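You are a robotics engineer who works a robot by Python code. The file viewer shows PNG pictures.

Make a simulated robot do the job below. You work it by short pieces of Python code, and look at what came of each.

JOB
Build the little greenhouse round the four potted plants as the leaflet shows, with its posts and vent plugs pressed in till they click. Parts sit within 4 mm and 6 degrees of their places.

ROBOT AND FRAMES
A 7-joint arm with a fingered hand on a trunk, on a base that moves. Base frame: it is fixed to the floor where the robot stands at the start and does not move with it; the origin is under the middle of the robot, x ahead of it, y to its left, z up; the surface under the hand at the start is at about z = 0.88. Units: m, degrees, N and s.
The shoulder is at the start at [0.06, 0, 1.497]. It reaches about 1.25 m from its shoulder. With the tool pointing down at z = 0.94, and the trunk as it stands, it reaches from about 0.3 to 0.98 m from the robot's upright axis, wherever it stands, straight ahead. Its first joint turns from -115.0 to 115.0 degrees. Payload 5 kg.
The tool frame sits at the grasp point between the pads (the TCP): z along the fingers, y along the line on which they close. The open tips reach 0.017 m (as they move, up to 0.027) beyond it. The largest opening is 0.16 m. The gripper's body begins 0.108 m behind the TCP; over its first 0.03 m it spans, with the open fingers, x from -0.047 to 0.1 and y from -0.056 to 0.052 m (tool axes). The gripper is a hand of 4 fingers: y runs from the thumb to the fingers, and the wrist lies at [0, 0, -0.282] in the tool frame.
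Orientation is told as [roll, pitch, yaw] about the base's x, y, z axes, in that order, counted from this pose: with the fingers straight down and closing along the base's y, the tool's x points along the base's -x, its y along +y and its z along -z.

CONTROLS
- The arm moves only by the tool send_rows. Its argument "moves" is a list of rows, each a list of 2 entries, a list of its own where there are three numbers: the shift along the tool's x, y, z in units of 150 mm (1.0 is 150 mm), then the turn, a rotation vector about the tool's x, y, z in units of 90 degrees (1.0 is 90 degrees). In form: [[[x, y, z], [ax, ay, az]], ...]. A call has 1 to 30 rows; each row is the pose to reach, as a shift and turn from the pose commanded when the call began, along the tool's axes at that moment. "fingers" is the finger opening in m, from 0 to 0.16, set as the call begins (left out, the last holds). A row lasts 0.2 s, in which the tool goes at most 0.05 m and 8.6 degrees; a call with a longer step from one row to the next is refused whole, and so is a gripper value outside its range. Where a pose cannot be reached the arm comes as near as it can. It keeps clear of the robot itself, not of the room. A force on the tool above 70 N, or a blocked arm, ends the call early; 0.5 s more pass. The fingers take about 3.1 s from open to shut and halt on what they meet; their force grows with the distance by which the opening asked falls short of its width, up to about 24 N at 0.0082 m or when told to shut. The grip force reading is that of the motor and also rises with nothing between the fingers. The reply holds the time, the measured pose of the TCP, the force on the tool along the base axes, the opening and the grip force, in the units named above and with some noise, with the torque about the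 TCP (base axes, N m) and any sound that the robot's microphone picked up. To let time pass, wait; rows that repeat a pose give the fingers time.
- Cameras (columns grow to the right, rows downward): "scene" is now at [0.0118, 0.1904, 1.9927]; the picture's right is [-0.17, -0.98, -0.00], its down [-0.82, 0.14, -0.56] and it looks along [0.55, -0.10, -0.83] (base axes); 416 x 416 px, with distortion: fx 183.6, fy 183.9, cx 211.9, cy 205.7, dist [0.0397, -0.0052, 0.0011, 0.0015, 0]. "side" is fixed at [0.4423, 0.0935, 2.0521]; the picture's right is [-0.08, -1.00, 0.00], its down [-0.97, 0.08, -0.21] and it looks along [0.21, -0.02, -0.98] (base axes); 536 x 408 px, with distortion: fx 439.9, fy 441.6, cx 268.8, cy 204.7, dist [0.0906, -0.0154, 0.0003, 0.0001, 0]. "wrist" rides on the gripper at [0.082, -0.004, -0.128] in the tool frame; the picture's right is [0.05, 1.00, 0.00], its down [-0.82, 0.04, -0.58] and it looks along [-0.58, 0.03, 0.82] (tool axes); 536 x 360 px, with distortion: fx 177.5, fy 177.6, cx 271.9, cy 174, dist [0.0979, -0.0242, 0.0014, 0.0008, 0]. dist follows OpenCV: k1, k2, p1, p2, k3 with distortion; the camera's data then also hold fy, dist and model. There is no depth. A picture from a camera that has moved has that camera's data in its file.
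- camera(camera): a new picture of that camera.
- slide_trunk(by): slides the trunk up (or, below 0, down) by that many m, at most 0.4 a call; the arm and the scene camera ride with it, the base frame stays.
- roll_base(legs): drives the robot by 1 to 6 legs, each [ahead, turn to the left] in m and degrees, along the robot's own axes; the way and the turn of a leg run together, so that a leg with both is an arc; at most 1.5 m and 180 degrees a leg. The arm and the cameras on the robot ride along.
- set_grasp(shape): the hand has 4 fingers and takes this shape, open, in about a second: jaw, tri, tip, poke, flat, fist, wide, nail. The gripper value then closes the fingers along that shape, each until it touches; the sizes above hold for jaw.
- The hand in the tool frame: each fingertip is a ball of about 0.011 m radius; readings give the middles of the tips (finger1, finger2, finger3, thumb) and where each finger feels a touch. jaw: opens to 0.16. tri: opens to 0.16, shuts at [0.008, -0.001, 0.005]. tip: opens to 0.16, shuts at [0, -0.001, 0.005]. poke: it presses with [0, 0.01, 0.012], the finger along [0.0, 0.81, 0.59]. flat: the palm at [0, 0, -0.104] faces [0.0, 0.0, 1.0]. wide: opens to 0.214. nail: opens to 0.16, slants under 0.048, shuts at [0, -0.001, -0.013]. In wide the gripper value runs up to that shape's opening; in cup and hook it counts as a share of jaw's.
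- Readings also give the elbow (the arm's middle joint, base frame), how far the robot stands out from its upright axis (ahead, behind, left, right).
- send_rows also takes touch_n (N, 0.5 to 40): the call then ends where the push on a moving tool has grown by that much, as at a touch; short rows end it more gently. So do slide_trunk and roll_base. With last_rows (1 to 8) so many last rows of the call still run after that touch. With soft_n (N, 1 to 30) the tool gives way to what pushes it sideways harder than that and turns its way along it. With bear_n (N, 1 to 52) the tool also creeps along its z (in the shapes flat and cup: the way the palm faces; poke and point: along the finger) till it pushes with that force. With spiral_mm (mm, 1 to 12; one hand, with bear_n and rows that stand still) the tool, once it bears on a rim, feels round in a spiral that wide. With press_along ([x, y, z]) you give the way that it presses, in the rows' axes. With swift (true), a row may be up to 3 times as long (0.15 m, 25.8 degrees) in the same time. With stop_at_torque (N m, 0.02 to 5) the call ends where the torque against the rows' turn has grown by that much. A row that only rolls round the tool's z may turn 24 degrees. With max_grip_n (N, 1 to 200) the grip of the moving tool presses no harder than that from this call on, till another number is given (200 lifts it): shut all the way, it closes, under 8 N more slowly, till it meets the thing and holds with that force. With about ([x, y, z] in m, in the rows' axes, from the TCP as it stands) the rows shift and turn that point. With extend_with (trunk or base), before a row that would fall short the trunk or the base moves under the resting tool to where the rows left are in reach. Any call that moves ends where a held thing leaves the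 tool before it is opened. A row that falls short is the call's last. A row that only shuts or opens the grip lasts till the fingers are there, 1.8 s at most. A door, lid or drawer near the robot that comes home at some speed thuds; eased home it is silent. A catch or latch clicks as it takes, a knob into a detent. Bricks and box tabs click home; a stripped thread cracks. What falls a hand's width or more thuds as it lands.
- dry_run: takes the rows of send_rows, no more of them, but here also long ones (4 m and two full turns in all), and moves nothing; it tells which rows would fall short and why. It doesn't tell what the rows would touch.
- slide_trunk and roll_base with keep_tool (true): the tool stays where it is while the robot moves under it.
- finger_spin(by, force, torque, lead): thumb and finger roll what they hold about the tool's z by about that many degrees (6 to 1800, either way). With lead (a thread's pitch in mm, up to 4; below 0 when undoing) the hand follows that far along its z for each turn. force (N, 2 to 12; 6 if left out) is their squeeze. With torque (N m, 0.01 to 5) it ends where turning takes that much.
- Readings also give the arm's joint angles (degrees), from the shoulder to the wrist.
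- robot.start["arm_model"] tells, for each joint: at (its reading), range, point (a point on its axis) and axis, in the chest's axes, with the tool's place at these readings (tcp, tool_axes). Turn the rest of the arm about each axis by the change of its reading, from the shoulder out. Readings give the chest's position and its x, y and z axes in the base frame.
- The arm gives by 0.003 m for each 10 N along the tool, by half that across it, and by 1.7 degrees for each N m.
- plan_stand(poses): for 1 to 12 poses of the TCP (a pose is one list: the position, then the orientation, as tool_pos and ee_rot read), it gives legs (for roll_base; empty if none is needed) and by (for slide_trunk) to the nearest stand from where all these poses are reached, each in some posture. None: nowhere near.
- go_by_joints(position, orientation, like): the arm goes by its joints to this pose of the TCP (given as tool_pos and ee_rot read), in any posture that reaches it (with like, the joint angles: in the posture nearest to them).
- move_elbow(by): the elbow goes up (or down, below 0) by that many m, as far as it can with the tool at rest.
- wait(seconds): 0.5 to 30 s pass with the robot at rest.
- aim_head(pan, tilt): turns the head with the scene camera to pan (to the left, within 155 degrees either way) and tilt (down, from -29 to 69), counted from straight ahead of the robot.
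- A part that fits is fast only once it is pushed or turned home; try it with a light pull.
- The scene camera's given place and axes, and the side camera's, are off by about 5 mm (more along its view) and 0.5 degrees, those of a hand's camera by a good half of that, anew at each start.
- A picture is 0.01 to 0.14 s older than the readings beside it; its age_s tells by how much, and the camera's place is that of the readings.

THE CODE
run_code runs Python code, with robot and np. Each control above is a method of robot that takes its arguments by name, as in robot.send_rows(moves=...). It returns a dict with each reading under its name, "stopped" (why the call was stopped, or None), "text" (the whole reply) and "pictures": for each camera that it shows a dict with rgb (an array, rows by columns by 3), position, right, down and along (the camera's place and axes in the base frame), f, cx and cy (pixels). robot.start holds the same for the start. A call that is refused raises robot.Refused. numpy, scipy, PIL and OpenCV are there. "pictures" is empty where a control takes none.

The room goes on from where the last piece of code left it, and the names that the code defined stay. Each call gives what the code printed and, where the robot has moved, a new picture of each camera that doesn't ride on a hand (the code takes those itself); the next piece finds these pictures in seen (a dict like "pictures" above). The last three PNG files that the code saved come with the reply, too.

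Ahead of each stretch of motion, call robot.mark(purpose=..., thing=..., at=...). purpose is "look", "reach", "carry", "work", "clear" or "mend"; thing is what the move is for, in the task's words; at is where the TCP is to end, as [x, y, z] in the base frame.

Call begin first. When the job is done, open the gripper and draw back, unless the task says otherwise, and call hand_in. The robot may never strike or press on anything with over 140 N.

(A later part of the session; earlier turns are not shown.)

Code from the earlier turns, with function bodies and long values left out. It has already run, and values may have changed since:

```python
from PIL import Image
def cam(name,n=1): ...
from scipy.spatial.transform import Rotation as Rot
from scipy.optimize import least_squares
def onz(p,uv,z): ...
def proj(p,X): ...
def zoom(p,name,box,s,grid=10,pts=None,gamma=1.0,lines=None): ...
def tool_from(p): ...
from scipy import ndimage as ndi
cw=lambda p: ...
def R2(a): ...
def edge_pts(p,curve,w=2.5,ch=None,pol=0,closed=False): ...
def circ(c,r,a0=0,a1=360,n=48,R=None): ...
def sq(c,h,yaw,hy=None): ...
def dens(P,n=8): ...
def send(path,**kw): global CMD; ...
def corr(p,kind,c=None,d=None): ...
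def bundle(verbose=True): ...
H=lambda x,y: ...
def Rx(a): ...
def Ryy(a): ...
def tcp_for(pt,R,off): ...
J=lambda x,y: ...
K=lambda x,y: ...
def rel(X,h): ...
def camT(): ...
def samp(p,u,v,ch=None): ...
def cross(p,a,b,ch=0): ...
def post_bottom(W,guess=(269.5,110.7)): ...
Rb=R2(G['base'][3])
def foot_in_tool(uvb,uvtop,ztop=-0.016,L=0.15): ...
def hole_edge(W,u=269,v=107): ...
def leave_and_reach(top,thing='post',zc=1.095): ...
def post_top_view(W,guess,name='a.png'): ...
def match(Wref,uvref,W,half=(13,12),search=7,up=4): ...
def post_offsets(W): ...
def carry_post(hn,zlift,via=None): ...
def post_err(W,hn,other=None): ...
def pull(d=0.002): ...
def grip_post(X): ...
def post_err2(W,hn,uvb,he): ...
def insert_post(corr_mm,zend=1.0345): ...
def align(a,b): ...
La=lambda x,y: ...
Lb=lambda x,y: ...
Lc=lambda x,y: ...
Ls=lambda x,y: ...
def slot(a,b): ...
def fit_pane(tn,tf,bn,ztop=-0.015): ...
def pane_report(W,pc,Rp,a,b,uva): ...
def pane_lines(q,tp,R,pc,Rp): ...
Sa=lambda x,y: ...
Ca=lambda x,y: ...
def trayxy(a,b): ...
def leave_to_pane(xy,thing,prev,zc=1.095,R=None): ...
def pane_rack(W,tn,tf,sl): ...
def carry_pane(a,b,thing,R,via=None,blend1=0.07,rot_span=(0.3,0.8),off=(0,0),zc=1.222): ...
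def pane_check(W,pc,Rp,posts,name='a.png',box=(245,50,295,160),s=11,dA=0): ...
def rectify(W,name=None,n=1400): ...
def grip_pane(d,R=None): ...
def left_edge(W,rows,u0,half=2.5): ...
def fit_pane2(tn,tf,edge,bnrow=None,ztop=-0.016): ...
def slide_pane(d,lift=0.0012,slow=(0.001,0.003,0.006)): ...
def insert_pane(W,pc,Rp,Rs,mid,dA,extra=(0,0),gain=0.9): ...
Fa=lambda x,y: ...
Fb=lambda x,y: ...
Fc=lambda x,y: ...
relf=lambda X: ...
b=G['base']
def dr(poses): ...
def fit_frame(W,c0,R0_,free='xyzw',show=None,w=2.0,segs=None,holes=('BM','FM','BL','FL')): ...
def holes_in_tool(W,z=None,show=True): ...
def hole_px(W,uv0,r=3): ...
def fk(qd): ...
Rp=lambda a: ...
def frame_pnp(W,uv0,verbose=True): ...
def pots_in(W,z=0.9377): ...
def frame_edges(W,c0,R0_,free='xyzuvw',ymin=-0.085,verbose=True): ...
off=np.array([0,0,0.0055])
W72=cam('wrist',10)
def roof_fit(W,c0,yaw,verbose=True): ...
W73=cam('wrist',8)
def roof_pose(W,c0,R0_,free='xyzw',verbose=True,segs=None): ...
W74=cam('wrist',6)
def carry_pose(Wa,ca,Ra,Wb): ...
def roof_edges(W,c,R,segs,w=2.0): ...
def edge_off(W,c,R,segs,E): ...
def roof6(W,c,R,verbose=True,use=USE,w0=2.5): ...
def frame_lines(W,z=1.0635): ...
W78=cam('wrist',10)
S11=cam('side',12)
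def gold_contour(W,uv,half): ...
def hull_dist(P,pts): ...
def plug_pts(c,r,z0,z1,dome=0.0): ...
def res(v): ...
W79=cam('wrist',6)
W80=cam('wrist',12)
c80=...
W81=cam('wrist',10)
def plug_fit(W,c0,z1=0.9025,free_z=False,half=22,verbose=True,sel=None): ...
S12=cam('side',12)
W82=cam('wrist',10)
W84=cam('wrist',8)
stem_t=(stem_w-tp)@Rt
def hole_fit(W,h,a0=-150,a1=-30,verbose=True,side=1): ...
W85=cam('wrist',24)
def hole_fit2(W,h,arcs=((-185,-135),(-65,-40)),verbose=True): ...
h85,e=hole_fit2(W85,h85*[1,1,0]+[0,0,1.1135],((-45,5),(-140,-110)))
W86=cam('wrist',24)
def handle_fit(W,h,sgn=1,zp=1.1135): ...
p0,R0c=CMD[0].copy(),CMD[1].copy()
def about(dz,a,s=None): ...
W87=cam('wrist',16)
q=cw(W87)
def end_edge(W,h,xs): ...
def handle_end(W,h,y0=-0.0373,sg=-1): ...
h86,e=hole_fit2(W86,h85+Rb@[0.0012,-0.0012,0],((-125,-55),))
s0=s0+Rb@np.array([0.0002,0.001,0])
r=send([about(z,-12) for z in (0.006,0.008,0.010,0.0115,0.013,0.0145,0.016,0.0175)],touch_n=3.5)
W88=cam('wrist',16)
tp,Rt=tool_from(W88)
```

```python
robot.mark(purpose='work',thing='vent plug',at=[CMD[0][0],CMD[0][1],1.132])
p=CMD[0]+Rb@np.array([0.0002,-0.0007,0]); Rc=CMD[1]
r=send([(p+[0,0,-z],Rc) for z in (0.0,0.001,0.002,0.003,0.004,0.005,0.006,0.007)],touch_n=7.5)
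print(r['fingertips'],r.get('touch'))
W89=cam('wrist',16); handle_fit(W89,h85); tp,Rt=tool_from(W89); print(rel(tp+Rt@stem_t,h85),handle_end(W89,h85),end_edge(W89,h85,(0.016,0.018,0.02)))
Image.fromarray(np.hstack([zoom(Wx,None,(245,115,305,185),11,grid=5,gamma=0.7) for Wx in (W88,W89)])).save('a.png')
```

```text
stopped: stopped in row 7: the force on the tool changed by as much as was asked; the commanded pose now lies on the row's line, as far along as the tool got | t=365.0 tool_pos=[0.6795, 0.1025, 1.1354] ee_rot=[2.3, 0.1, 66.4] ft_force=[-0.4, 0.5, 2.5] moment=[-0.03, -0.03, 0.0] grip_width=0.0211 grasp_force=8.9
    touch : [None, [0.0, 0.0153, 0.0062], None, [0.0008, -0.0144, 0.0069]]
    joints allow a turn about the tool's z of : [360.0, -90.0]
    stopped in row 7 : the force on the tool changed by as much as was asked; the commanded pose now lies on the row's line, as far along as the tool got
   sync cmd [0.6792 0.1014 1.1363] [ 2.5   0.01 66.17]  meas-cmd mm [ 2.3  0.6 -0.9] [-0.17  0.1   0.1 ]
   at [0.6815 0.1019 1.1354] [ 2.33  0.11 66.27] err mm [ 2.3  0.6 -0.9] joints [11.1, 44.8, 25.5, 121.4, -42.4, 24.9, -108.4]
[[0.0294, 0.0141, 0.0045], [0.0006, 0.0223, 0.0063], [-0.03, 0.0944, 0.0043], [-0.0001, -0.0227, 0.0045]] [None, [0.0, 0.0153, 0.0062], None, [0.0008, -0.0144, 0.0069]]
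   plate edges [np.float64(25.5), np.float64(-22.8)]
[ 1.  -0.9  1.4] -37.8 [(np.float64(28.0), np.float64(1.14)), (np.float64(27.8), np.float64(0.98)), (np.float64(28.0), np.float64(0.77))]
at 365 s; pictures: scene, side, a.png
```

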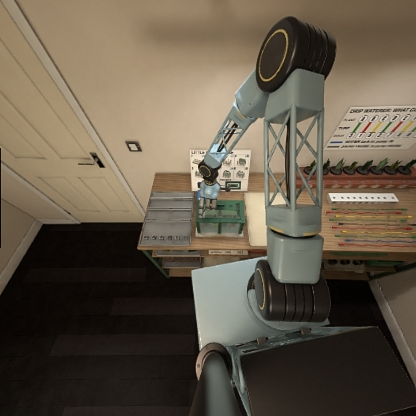

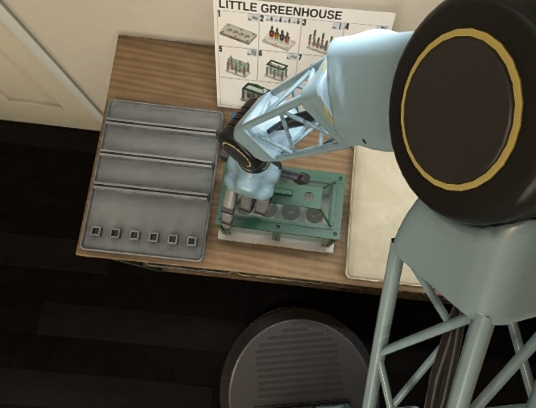

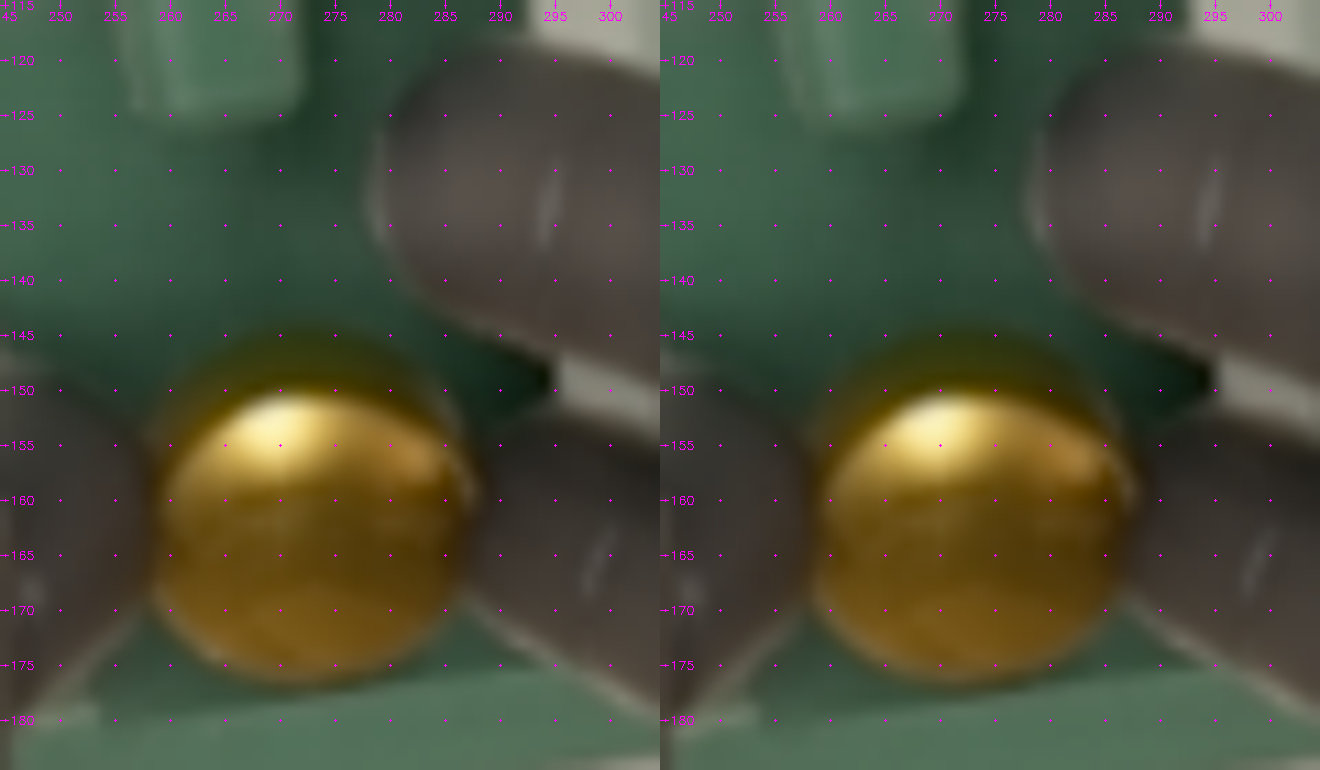

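```python
def prof_edge(W,c,R,y0,xs,span=0.003,ch=None):
    q=cw(W); g=np.log(W['rgb']+5); ys=np.arange(y0-span,y0+span,0.00005); acc=0
    for x in xs:
        uv=proj(q,np.array([c+R@[x,y,0] for y in ys])); acc=acc+np.array([ndi.map_coordinates(g[...,k],[uv[:,1],uv[:,0]],order=3) for k in range(3)])
    d=np.linalg.norm(np.gradient(acc,axis=1),axis=0); return ys[d.argmax()]*1e3
def feats(W,c,yaw,names):
    R=R2(yaw); F={'endR':(-0.0865,np.linspace(-0.015,0.015,15)),'hR_r':(-0.0677,(-0.001,0,0.001)),'hR_l':(-0.0469,(-0.001,0,0.001)),'hL_r':(0.0469,(-0.001,0,0.001)),'endL':(0.0865,np.linspace(-0.015,0.015,15))}
    return {n:round(prof_edge(W,np.array(c),R,*F[n]),2) for n in names}
print('W72',feats(W72,[0.7846,-0.3289,0.9415],-10.65,['endR','hR_r','hR_l','hL_r','endL']))
print('W73',feats(W73,[0.7842,-0.3278,0.9415],-10.5,['endR','hR_r','hR_l','hL_r','endL']))
print('W74',feats(W74,[0.7829,-0.3266,0.9415],-10.86,['endR','hR_r','hR_l','hL_r','endL']))
for nm,Wx in (('W78',W78),('W79',W79),('W80',W80)):
    print(nm,feats(Wx,np.r_[c80[:2],1.115],-11.9,['endR','hR_r','hR_l','hL_r']),tool_from(Wx)[0])
cc=None
cR5=h85-Rb@[0,0.0573,0]; cR5[2]=1.115
for nm,Wx in (('W85',W85),('W86',W86)):
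    print(nm,feats(Wx,cR5,b[3],['hR_l','hL_r']),tool_from(Wx)[0])
cc=lambda p:corr(p,'scene')
Image.fromarray(np.hstack([zoom(Wx,None,(255,0,305,30),12,grid=5,gamma=0.7) for Wx in (W85,W86)])).save('a.png')
S13=cam('side',16)
for uv in ((307.5,197),(322,188),(320,209.5),(334,182.5),(330,227)):
    print(uv,match(S12,uv,S13,half=(6,6) if uv[0]<310 else (3,3),search=2,up=8),match(S11,uv,S12,half=(3,3),search=2,up=8))
```

```text
W72 {'endR': np.float64(-86.4), 'hR_r': np.float64(-67.55), 'hR_l': np.float64(-47.95), 'hL_r': np.float64(47.4), 'endL': np.float64(86.05)}
W73 {'endR': np.float64(-86.55), 'hR_r': np.float64(-67.7), 'hR_l': np.float64(-48.0), 'hL_r': np.float64(48.0), 'endL': np.float64(87.1)}
W74 {'endR': np.float64(-86.4), 'hR_r': np.float64(-67.55), 'hR_l': np.float64(-48.1), 'hL_r': np.float64(47.75), 'endL': np.float64(86.75)}
W78 {'endR': np.float64(-85.75), 'hR_r': np.float64(-65.1), 'hR_l': np.float64(-48.0), 'hL_r': np.float64(47.85)} [0.6708 0.0454 1.1359]
W79 {'endR': np.float64(-85.75), 'hR_r': np.float64(-65.2), 'hR_l': np.float64(-48.0), 'hL_r': np.float64(47.8)} [0.6711 0.0454 1.1358]
W80 {'endR': np.float64(-85.85), 'hR_r': np.float64(-68.1), 'hR_l': np.float64(-48.65), 'hL_r': np.float64(46.65)} [0.6708 0.0431 1.1676]
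W85 {'hR_l': np.float64(-49.9), 'hL_r': np.float64(47.9)} [0.6813 0.1043 1.1598]
W86 {'hR_l': np.float64(-49.9), 'hL_r': np.float64(49.9)} [0.682  0.1021 1.1454]
(307.5, 197) (array([308.125, 196.875]), np.float32(0.89518183)) (array([308.75, 199.  ]), np.float32(0.5606432))
(322, 188) (array([322.625, 188.   ]), np.float32(0.9897236)) (array([322.25 , 187.875]), np.float32(0.92918825))
(320, 209.5) (array([320.125, 209.5  ]), np.float32(0.9399874)) (array([320.125, 209.5  ]), np.float32(0.9751347))
(334, 182.5) (array([334.625, 182.375]), np.float32(0.9642031)) (array([334. , 182.5]), np.float32(0.96083295))
(330, 227) (array([330.5, 227. ]), np.float32(0.96372855)) (array([330.125, 227.   ]), np.float32(0.963827))
at 365 s; pictures: a.png
```

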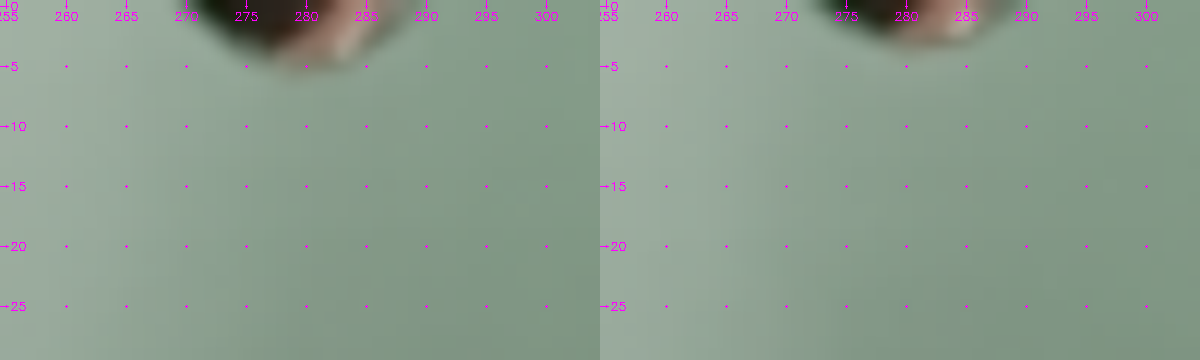

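```python
for z in (1.1135,1.115,1.1165):
    for nm,Wx,uR,uL in (('W85',W85,(279.8,5.6),(271.3,133.0)),('W86',W86,(281.0,3.9),(271.5,139.7))):
        q=cw(Wx); tp,Rt=tool_from(Wx); s=tp+Rt@stem_t
        A=rel(onz(q,uR,z),s); B=rel(onz(q,uL,z),s); print(z,nm,'right hole left edge',A[:2],'left hole right edge',B[:2],'dist',round(B[1]-A[1],1))
for Wx in (W85,W86):
    print(np.round(Wx['rgb'][0:9,279:283].mean(1)).tolist())
print(np.round(W85['rgb'][130:138,274:276].mean(1)).tolist())
print(np.round(W86['rgb'][136:147,270:273].mean(1)).tolist())
# plug silhouette in the hand
for nm,Wx in (('W84',W84),('W85',W85),('W86',W86),('W87',W87),('W88',W88),('W89',W89)):
    col=Wx['rgb'][:,271:275].mean(1); f=ndi.zoom(col,(20,1),order=3,grid_mode=False); v=np.linspace(0,359,len(f))
    bl=np.gradient(f[:,2]); rd=np.gradient(f[:,0]); m1=(v>173)&(v<179); m2=(v>147.5)&(v<153)
    rowv=Wx['rgb'][168:172].mean(0); fr_=ndi.zoom(rowv,(20,1),order=3); u=np.linspace(0,535,len(fr_)); rg=np.gradient(fr_[:,0]-fr_[:,1]*0.9)
    print(nm,'far edge',v[m1][np.gradient(f[:,0]-f[:,1])[m1].argmin()].round(2),'top near edge',v[m2][rd[m2].argmax()].round(2),'left/right',u[(u>256)&(u<266)][rg[(u>256)&(u<266)].argmax()].round(2),u[(u>279)&(u<289)][rg[(u>279)&(u<289)].argmin()].round(2))
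print([match(W87,(250,153),Wx,half=(8,6),search=2,up=8) for Wx in (W88,W89)])
```

```text
1.1135 W85 right hole left edge [  -1.  -105.7] left hole right edge [  0.3 -11.8] dist 93.9
1.1135 W86 right hole left edge [  -0.7 -104.8] left hole right edge [  0.7 -10.7] dist 94.1
1.115 W85 right hole left edge [  -0.9 -105.5] left hole right edge [  0.4 -12.4] dist 93.1
1.115 W86 right hole left edge [  -0.5 -104.6] left hole right edge [  0.8 -11.4] dist 93.2
1.1165 W85 right hole left edge [  -0.8 -105.3] left hole right edge [  0.5 -13. ] dist 92.3
1.1165 W86 right hole left edge [  -0.4 -104.4] left hole right edge [  0.9 -12.1] dist 92.3
[[41.0, 26.0, 19.0], [58.0, 39.0, 30.0], [76.0, 52.0, 41.0], [98.0, 74.0, 60.0], [102.0, 87.0, 71.0], [96.0, 98.0, 80.0], [105.0, 121.0, 102.0], [108.0, 130.0, 111.0], [107.0, 130.0, 111.0]]
[[50.0, 32.0, 23.0], [67.0, 47.0, 36.0], [87.0, 71.0, 57.0], [92.0, 90.0, 73.0], [108.0, 120.0, 102.0], [114.0, 133.0, 115.0], [111.0, 133.0, 115.0], [109.0, 131.0, 113.0], [107.0, 130.0, 111.0]]
[[29.0, 51.0, 35.0], [29.0, 50.0, 34.0], [30.0, 49.0, 33.0], [39.0, 55.0, 38.0], [69.0, 81.0, 63.0], [93.0, 102.0, 85.0], [108.0, 116.0, 99.0], [111.0, 120.0, 104.0]]
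[[22.0, 40.0, 27.0], [21.0, 39.0, 26.0], [20.0, 37.0, 24.0], [21.0, 36.0, 24.0], [46.0, 59.0, 46.0], [93.0, 103.0, 89.0], [113.0, 122.0, 107.0], [108.0, 116.0, 100.0], [65.0, 71.0, 55.0], [29.0, 33.0, 13.0], [27.0, 29.0, 6.0]]
W84 far edge 174.19 top near edge 150.7 left/right 257.69 288.99
W85 far edge 175.19 top near edge 150.45 left/right 260.19 284.64
W86 far edge 175.69 top near edge 150.45 left/right 259.99 284.74
W87 far edge 176.13 top near edge 150.5 left/right 259.74 285.04
W88 far edge 176.83 top near edge 151.05 left/right 259.44 285.09
W89 far edge 176.73 top near edge 151.05 left/right 259.44 284.99
[(array([250.125, 152.875]), np.float32(0.9782715)), (array([250.   , 152.875]), np.float32(0.9746602))]
at 365 s; pictures: none, as the robot has not moved
```

```python
p=CMD[0].copy(); Rc=CMD[1]
r=send([(p+[0,0,z],Rc) for z in (0.0005,0.0009,0.0013)],fingers=0.040); print(r['fingertips'],r.get('touch'))
W90=cam('wrist',16); handle_fit(W90,h85); tp,Rt=tool_from(W90); print(rel(tp+Rt@stem_t,h85),handle_end(W90,h85),end_edge(W90,h85,(0.016,0.018,0.02,-0.018,-0.02)))
Image.fromarray(np.hstack([zoom(Wx,None,(245,115,305,185),11,grid=5,gamma=0.7) for Wx in (W89,W90)])).save('a.png')
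```

```text
stopped: None | t=366.9 tool_pos=[0.6784, 0.1019, 1.1368] ee_rot=[2.4, 0.2, 66.4] ft_force=[0.4, 0.4, -0.4] moment=[-0.02, 0.02, 0.0] grip_width=0.0396 grasp_force=0.0
    joints allow a turn about the tool's z of : [360.0, -90.0]
   at [0.6806 0.1013 1.1363] [ 2.37  0.12 66.25] err mm [ 1.4 -0.  -1.4] joints [11.3, 44.7, 25.6, 121.4, -42.3, 25.0, -108.6]
[[0.0307, 0.0303, 0.0063], [-0.0001, 0.0315, 0.0072], [-0.0305, 0.1244, -0.0149], [0.0, -0.0335, 0.0042]] None
   plate edges [np.float64(24.55), np.float64(-23.5)]
[ 0.2 -1.7  2.3] -38.9 [(np.float64(28.2), np.float64(0.82)), (np.float64(28.4), np.float64(0.85)), (np.float64(28.4), np.float64(0.91)), (np.float64(28.4), np.float64(1.38)), (np.float64(28.6), np.float64(1.61))]
at 367 s; pictures: scene, side, a.png
```

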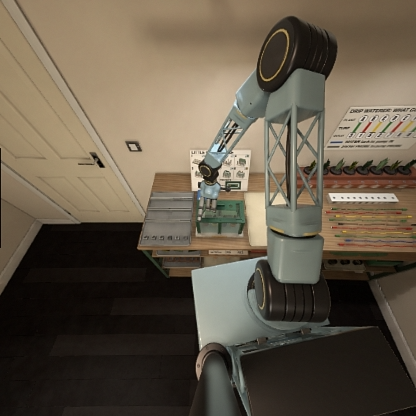

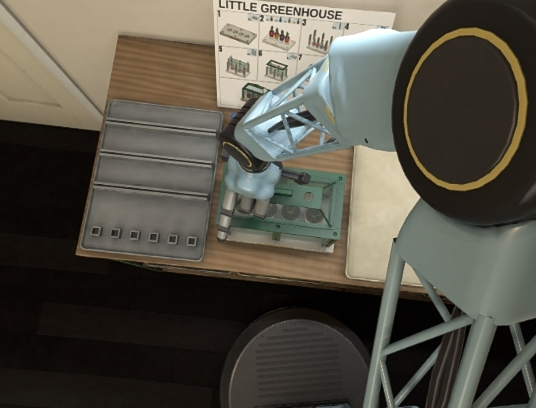

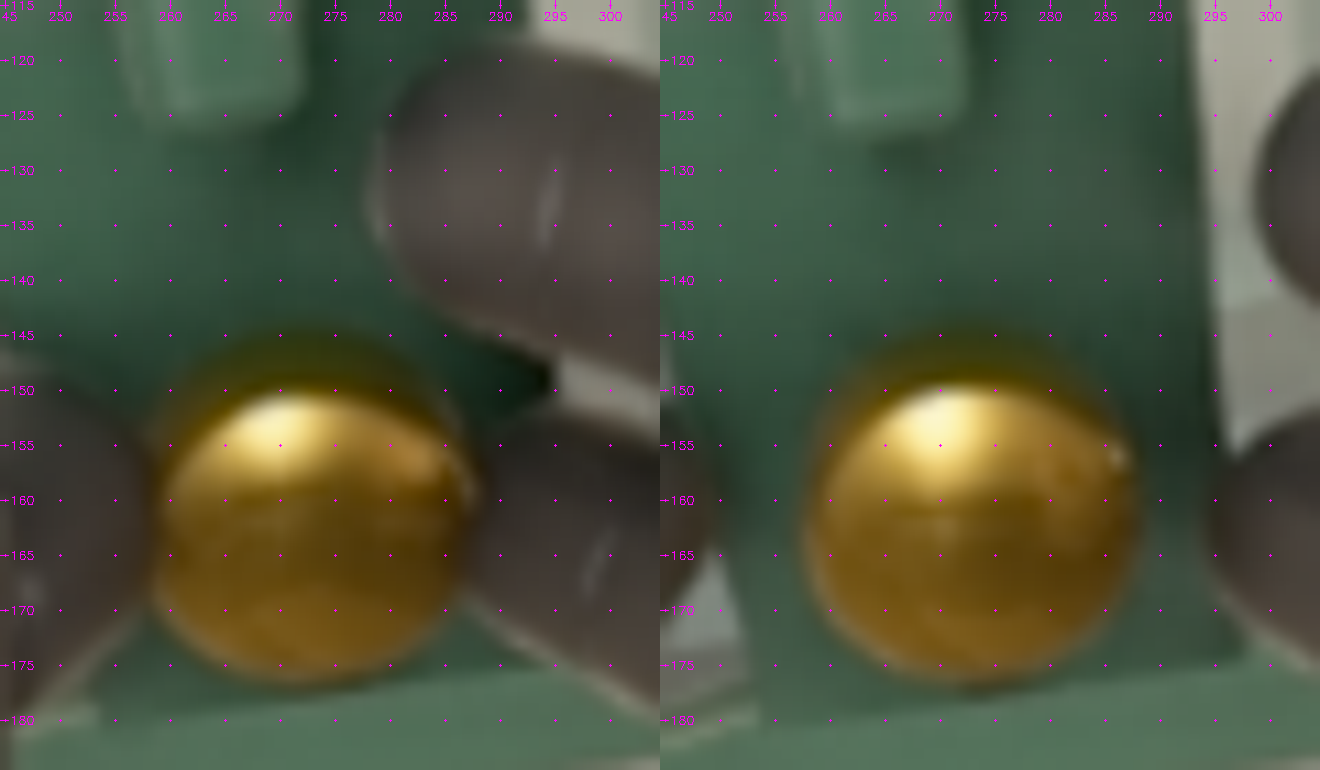

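```python
def top_fit(W,c0,z,w=1.5):
    q=cw(W); c=np.array([c0[0],c0[1],z]); r_=0.0134
    for it in range(3):
        e,s=edge_pts(W,proj(q,circ(c,r_,0,352,45)),w); X=onz(q,e,z)[:,:2]
        so=least_squares(lambda v:(np.hypot(*(X-v[:2]).T)-v[2])*1e3,[*c[:2],r_],loss='soft_l1',f_scale=0.2); c[:2]=so.x[:2]; r_=so.x[2]
    return c,r_
tp,Rt=tool_from(W90); cP,rP=top_fit(W90,tp+Rt@stem_t,1.132); print(cP,rP,rel(cP,h85))
th=np.array([0,-0.0375,0.018])   # lowest point of the thumb, tool frame, at this opening
d=cP-(tp+Rt@th); print(d)
p=CMD[0].copy(); Rc=CMD[1]; dxy=np.array([d[0],d[1],0]); up=d[2]+0.005
robot.mark(purpose='work',thing='vent plug',at=list(p+dxy+[0,0,d[2]-0.003]))
r=send([(p+[0,0,0.008],Rc),(p+[0,0,up-0.002]+0.05*dxy,Rc),(p+[0,0,up+0.001]+0.35*dxy,Rc),(p+[0,0,up+0.001]+0.75*dxy,Rc),(p+[0,0,up]+0.97*dxy,Rc),(p+[0,0,up-0.001]+dxy,Rc)])
W91=cam('wrist',12); tp,Rt=tool_from(W91); handle_fit(W91,h85); print('thumb rel plug',rel(tp+Rt@th,cP))
q=cw(W91); zoom(W91,'a.png',(195,105,285,195),10,grid=5,gamma=0.7,lines=[proj(q,circ(cP,rP)),proj(q,dens(sq(np.r_[h85[:2],1.115]-Rb@[0,0.0573,0],0.02425,b[3],0.0865)))],pts=[proj(q,tp+Rt@th)])
```

```text
[0.6794 0.1027 1.132 ] 0.013865801904077412 [ 0.2 -1.2 18.5]
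[-0.0347  0.0162  0.0152]
stopped: None | t=368.5 tool_pos=[0.6448, 0.1172, 1.1574] ee_rot=[2.1, 0.0, 66.3] ft_force=[1.5, -0.4, 2.9] moment=[-0.09, -0.07, -0.01] grip_width=0.0402 grasp_force=0.1
    touch : [None, None, None, [0.0005, -0.0378, 0.0192]]
    joints allow a turn about the tool's z of : [360.0, -90.0]
   at [0.646  0.1166 1.1561] [ 2.15  0.13 66.29] err mm [ 1.5 -1.  -0.8] joints [9.5, 40.8, 26.0, 126.2, -42.0, 23.5, -105.4]
   plate edges [np.float64(23.1), np.float64(-24.1)]
thumb rel plug [ 0.4 -0.9  4.7]
at 369 s; pictures: scene, side, a.png
```

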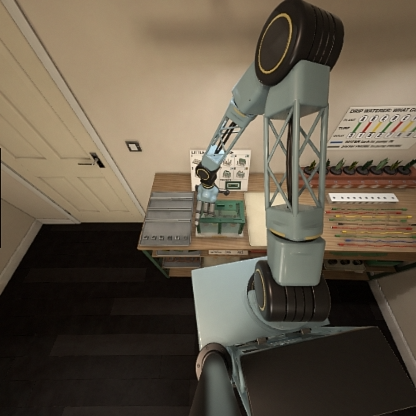

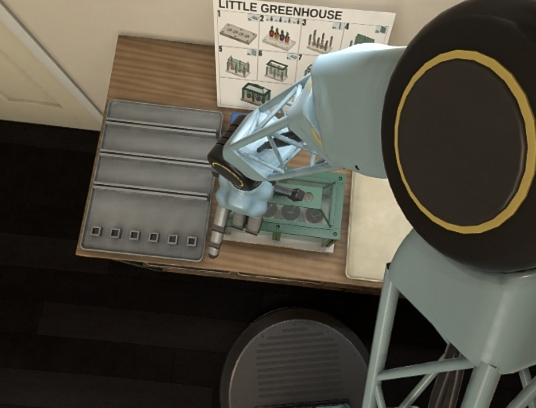

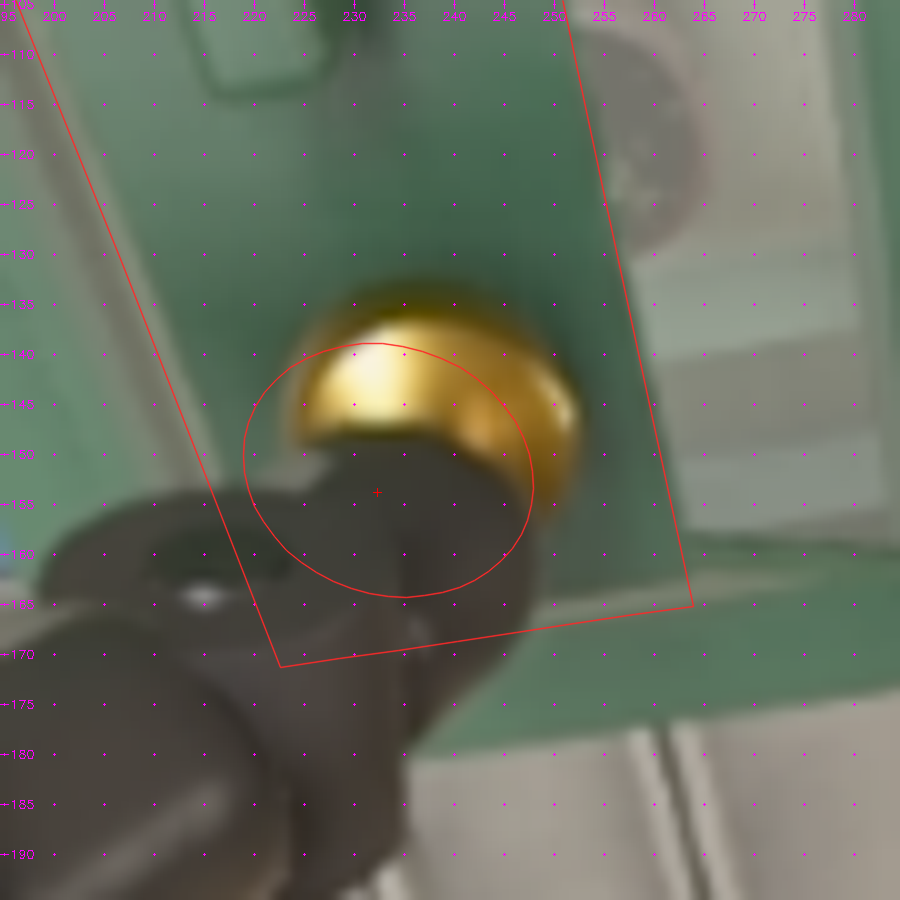

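```python
robot.mark(purpose='mend',thing='vent plug',at=list(CMD[0]+[0.001,0,0.004]))
p=CMD[0].copy(); Rc=CMD[1]
r=send([(p+Rb@np.array([x,y,0])+[0,0,z],Rc) for x,y,z in ((0.001,0.0004,0.001),(0.0018,0.0008,0.003),(0.0018,0.0008,0.005))]); print(r.get('touch'))
W92=cam('wrist',12); tp,Rt=tool_from(W92); handle_fit(W92,h85); print('thumb rel plug',rel(tp+Rt@th,cP))
q=cw(W92); zoom(W92,'a.png',(195,105,285,195),10,grid=5,gamma=0.7,lines=[proj(q,circ(cP,rP)),proj(q,circ(cP-[0,0,0.0135],rP)),proj(q,dens(sq(np.r_[h85[:2],1.115]-Rb@[0,0.0573,0],0.02425,b[3],0.0865)))],pts=[proj(q,tp+Rt@th)])
print(top_fit(W82,[0.6959,-0.2826],0.9025),top_fit(W81,[0.6968,-0.2827],0.9025))
```

```text
stopped: None | t=369.4 tool_pos=[0.6454, 0.1184, 1.1616] ee_rot=[2.4, 0.1, 66.4] ft_force=[-0.3, -0.2, 0.3] moment=[0.01, -0.04, -0.01] grip_width=0.0395 grasp_force=0.1
    joints allow a turn about the tool's z of : [360.0, -90.0]
   at [0.6476 0.1181 1.1599] [ 2.39  0.15 66.42] err mm [ 1.2  0.2 -2. ] joints [10.1, 40.6, 26.8, 125.9, -41.4, 24.3, -106.0]
None
   plate edges [np.float64(23.8), np.float64(-23.5)]
thumb rel plug [1.6 1.  8.3]
(array([ 0.6959, -0.2829,  0.9025]), np.float64(0.01348794187166289)) (array([ 0.697 , -0.2826,  0.9025]), np.float64(0.013347999706351556))
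at 369 s; pictures: scene, side, a.png
```

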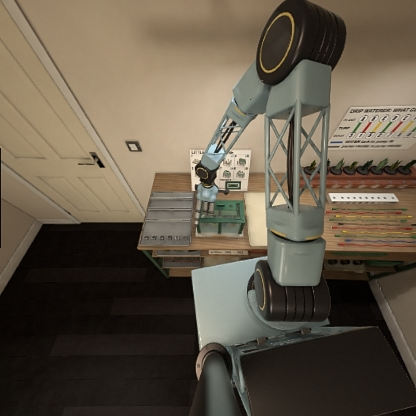

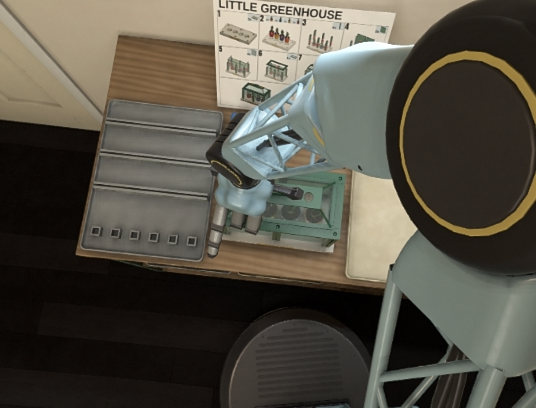

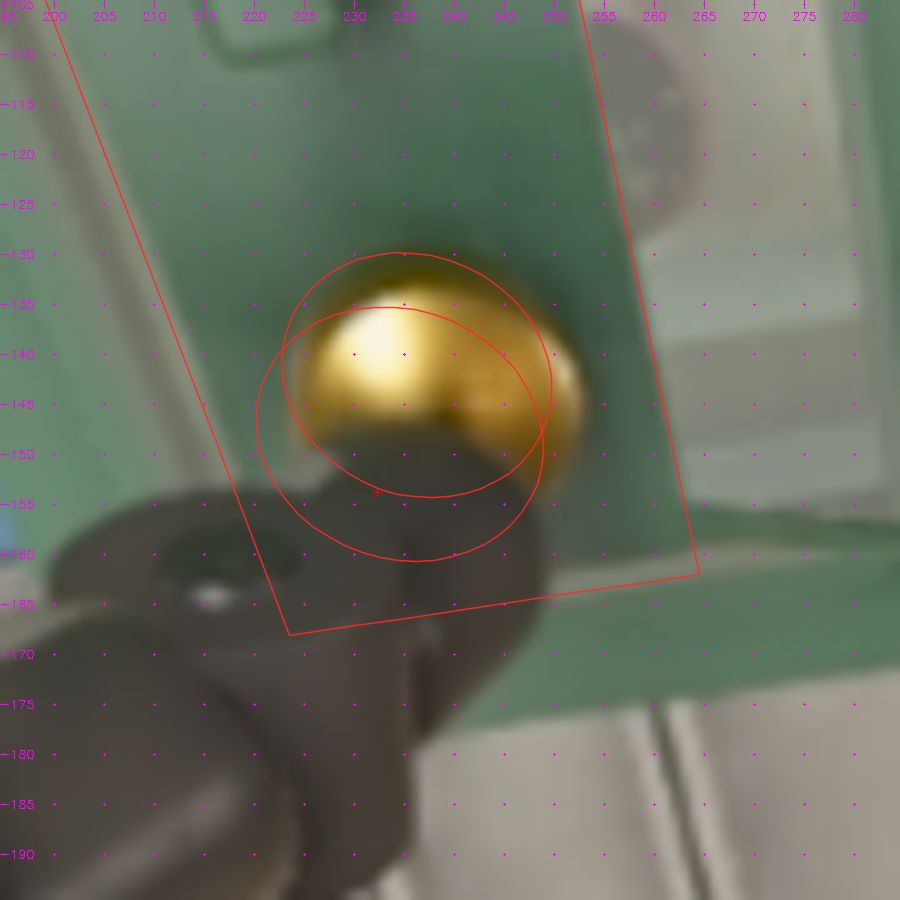

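```python
W92=cam('wrist',32); q=cw(W92)
def redness(W):
    g=W['rgb']; return {'rgb':np.repeat((200*(g[...,0]+3)/(g[...,0]+g[...,1]+g[...,2]+9))[...,None],3,2)}
def sil(W,u,r0,a0,a1,n=40):
    g=redness(W)['rgb'][...,0]; out=[]
    for a in np.radians(np.linspace(a0,a1,n)):
        s=np.arange(r0-6,r0+6,0.05); P=np.array(u)+np.outer(s,[np.cos(a),np.sin(a)]); v=ndi.map_coordinates(g,[P[:,1],P[:,0]],order=3)
        out.append(P[np.gradient(ndi.gaussian_filter1d(v,6)).argmin()])
    return np.array(out)
def plug_model(c,tx,ty):
    R=Rb@Rot.from_euler('xy',[tx,ty],degrees=True).as_matrix()
    return R,[c+circ([0,0,z],0.0136,n=72)@R.T for z in (0.0032,0.0169)]
def fit_pose(W,es,et,c0):
    q=cw(W)
    def res(v):
        R,(B,T)=plug_model(np.array(c0)+v[:3]*1e-3,v[3],v[4]); pb,pt=proj(q,B),proj(q,T)
        return np.r_[hull_dist(np.vstack([pb,pt]),es)-0.3,hull_dist(pt,et)+0.6,v[2]*0.5]
    so=least_squares(res,np.zeros(5),loss='soft_l1',f_scale=0.3,diff_step=1e-3); v=so.x
    return np.array(c0)+v[:3]*1e-3,v[3],v[4],np.abs(so.fun).mean()
ims=[]
for Wx,u,a0,a1,t0,t1,z in ((W90,(272.5,160),0,350,-130,-50,1.1155),(W92,(238.5,144),-190,35,-120,-30,1.1135)):
    es=sil(Wx,u,15,a0,a1); q=cw(Wx)
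    et=[]
    for a in np.radians(np.linspace(t0,t1,14)):
        s=np.arange(7,14.5,0.05); P=np.array(u)+np.outer(s,[np.cos(a),np.sin(a)]); v=ndi.map_coordinates(np.log(Wx['rgb'][...,0]),[P[:,1],P[:,0]],order=3); et.append(P[np.gradient(v).argmin()])
    et=np.array(et)
    c,tx,ty,e=fit_pose(Wx,es,et,np.r_[cP[:2],z]); print(rel(c,h85),round(tx,1),round(ty,1),round(e,2)); handle_fit(Wx,h85); print(end_edge(Wx,h85,(-0.014,-0.016,-0.018,-0.02)))
    R,(B,T)=plug_model(c,tx,ty)
    ims.append(zoom(Wx,None,(int(u[0])-22,int(u[1])-22,int(u[0])+22,int(u[1])+22),14,grid=0,gamma=0.6,lines=[proj(q,B),proj(q,T)],pts=np.vstack([es[::2],et[::2]])))
Image.fromarray(np.hstack(ims)).save('a.png')
C7=cam('scene',24); zoom(C7,'b.png',(190,185,250,230),18,grid=0,gamma=0.8)
```

```text
[ 1.7  4.4 -1.4] 14.1 -4.1 0.62
   plate edges [np.float64(24.55), np.float64(-23.5)]
[(np.float64(28.3), np.float64(1.13)), (np.float64(28.3), np.float64(1.25)), (np.float64(28.4), np.float64(1.38)), (np.float64(28.6), np.float64(1.61))]
[ 0.9  3.2 -0.1] 14.6 -18.9 0.44
   plate edges [np.float64(23.8), np.float64(-23.5)]
[(np.float64(27.5), np.float64(1.94)), (np.float64(27.3), np.float64(1.67)), (np.float64(27.2), np.float64(2.0)), (np.float64(27.4), np.float64(2.02))]
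at 369 s; pictures: a.png, b.png
```

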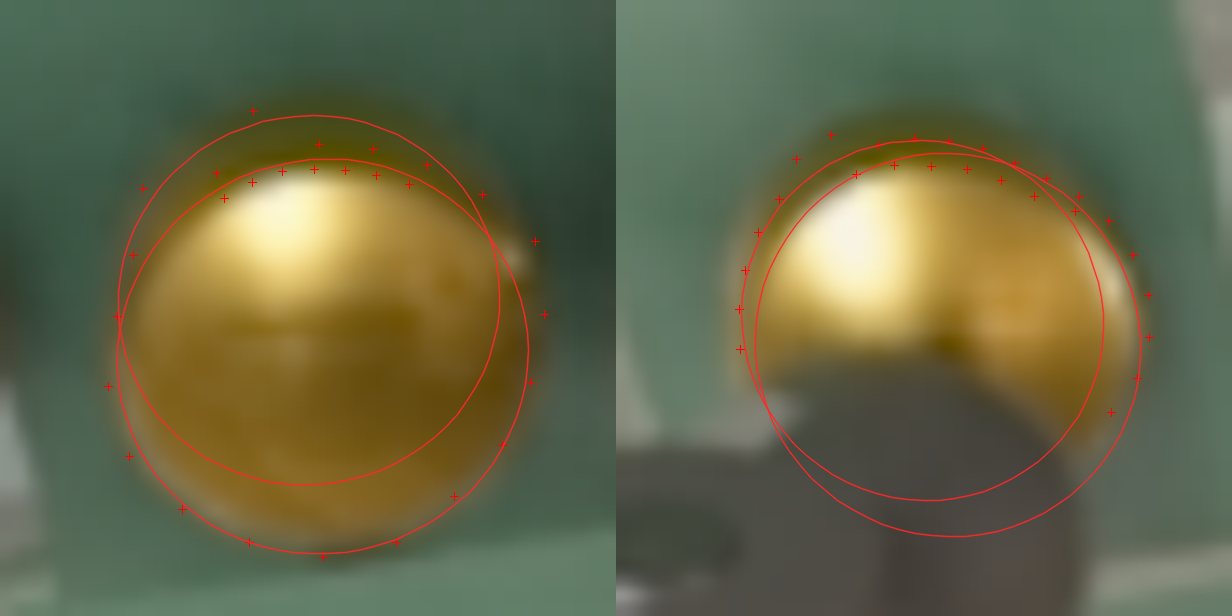

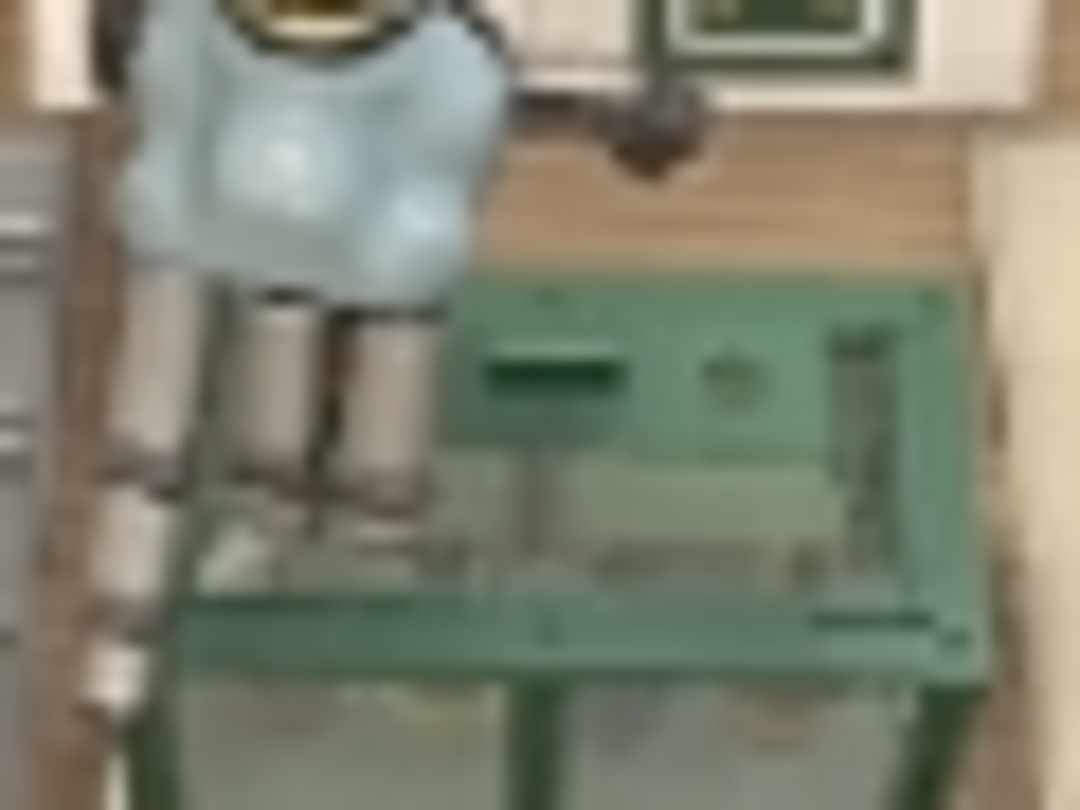

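```python
robot.mark(purpose='work',thing='vent plug',at=list(CMD[0]+[0.001,0,-0.009]))
p=CMD[0]+Rb@np.array([-0.0016,-0.001,0]); Rc=CMD[1]
steps=((-0.0005,-0.0005,0.0018),(-0.001,-0.0008,0.0036),(-0.0005,-0.0006,0.0048),(0.0006,-0.0003,0.0058),(0.0016,0.0,0.0068),(0.0024,0.0003,0.0078),(0.0028,0.0005,0.0088),(0.003,0.0005,0.010),(0.003,0.0005,0.0112),(0.003,0.0005,0.0124),(0.003,0.0005,0.0136))
r=send([(p+Rb@np.array([x,y,0])-[0,0,z],Rc) for x,y,z in steps],touch_n=12); print(r.get('touch'),r['fingertips'])
W93=cam('wrist',16); tp,Rt=tool_from(W93); handle_fit(W93,h85); print('thumb rel plug',rel(tp+Rt@th,cP))
q=cw(W93); zoom(W93,'a.png',(195,105,285,195),10,grid=5,gamma=0.7,lines=[proj(q,circ(cP-[0,0,0.003],0.0136)),proj(q,circ(cP-[0,0,0.0165],0.0136)),proj(q,dens(sq(np.r_[h85[:2],1.115]-Rb@[0,0.0573,0],0.02425,b[3],0.0865)))],pts=[proj(q,tp+Rt@th)])
```

```text
stopped: None | t=372.0 tool_pos=[0.6483, 0.1174, 1.15] ee_rot=[2.0, -0.1, 66.4] ft_force=[-0.1, -0.5, 7.7] moment=[-0.12, -0.26, 0.04] grip_width=0.0399 grasp_force=0.0
    touch : [None, None, None, [0.0015, -0.0375, 0.0193]]
    joints allow a turn about the tool's z of : [360.0, -90.0]
    heard : snap
   at [0.648  0.1174 1.1517] [ 1.78  0.05 66.41] err mm [0.3 0.2 3.4] joints [8.9, 41.4, 25.2, 125.8, -42.7, 22.9, -104.9]
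[None, None, None, [0.0015, -0.0375, 0.0193]] [[0.0307, 0.0303, 0.0063], [-0.0001, 0.0315, 0.0072], [-0.0305, 0.1244, -0.0149], [-0.0002, -0.0325, 0.0044]]
   plate edges [np.float64(22.85), np.float64(-24.7)]
thumb rel plug [2.4 0.4 0.5]
at 372 s; pictures: scene, side, a.png
```

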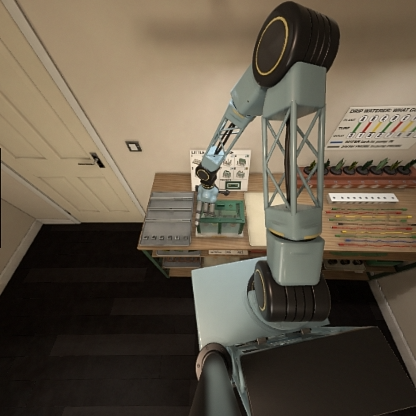

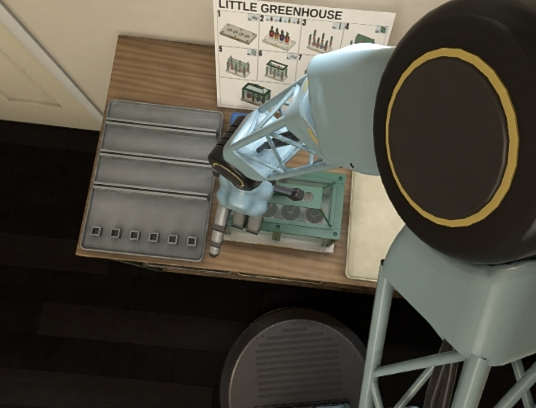

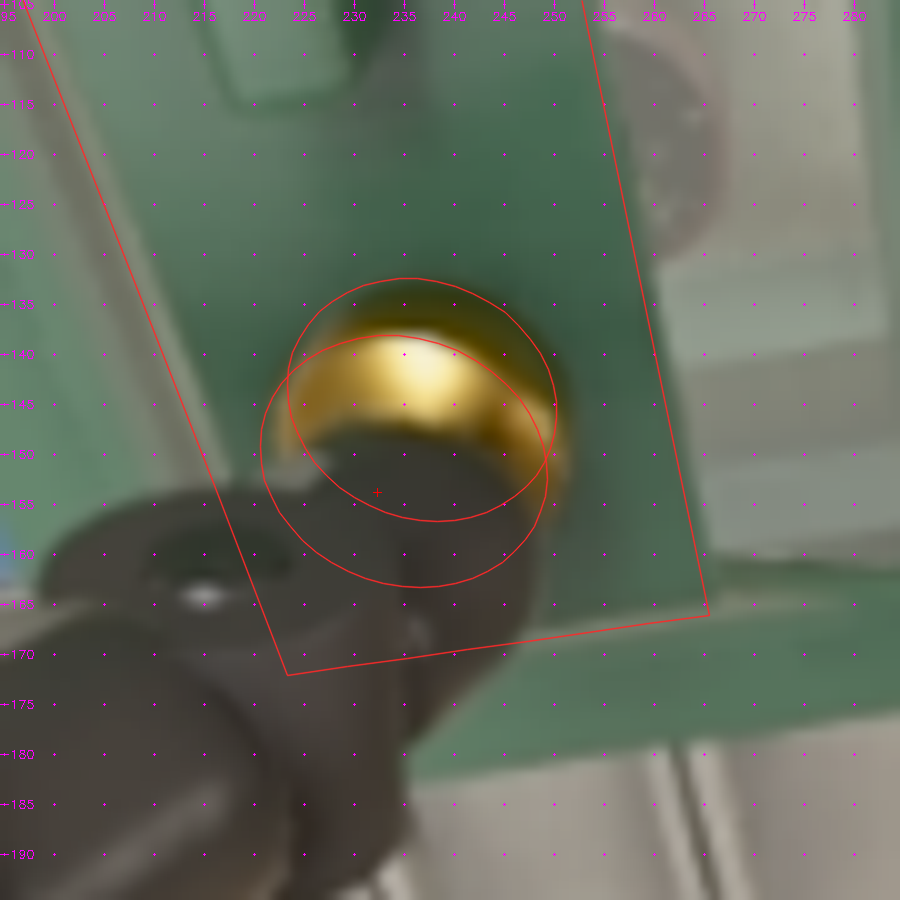

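```python
p=CMD[0].copy(); Rc=CMD[1]; gL=np.array([0.6790,0.1013,1.1376])
robot.mark(purpose='work',thing='vent plug',at=list(gL))
d=gL-p
def at(f,z): return (np.r_[p[:2]+f*d[:2],z],Rc)
r=send([at(0,1.154),at(0.03,1.159),at(0.35,1.160),at(0.75,1.157),at(0.97,1.149),at(1,1.142),at(1,1.1385),at(1,1.1378)]); print(r.get('touch'))
W94=cam('wrist',8); tp,Rt=tool_from(W94); c94,r94=top_fit(W94,tp+Rt@stem_t,1.129); print(rel(tp+Rt@off,c94),r94)
zoom(W94,'a.png',(235,105,315,195),10,grid=5,gamma=0.7)
```

```text
stopped: None | t=374.0 tool_pos=[0.6796, 0.1015, 1.1377] ee_rot=[2.4, 0.1, 66.4] ft_force=[-0.1, 0.0, 0.2] moment=[0.04, -0.05, -0.01] grip_width=0.0395 grasp_force=0.1
    joints allow a turn about the tool's z of : [360.0, -80.0]
   at [0.6815 0.1007 1.1363] [ 2.37  0.15 66.29] err mm [ 2.5 -0.6 -1.5] joints [11.7, 44.8, 25.9, 121.3, -42.5, 25.2, -108.6]
None
[ 1.6 -0.1  1.9] 0.013093948538794144
at 374 s; pictures: scene, side, a.png
```

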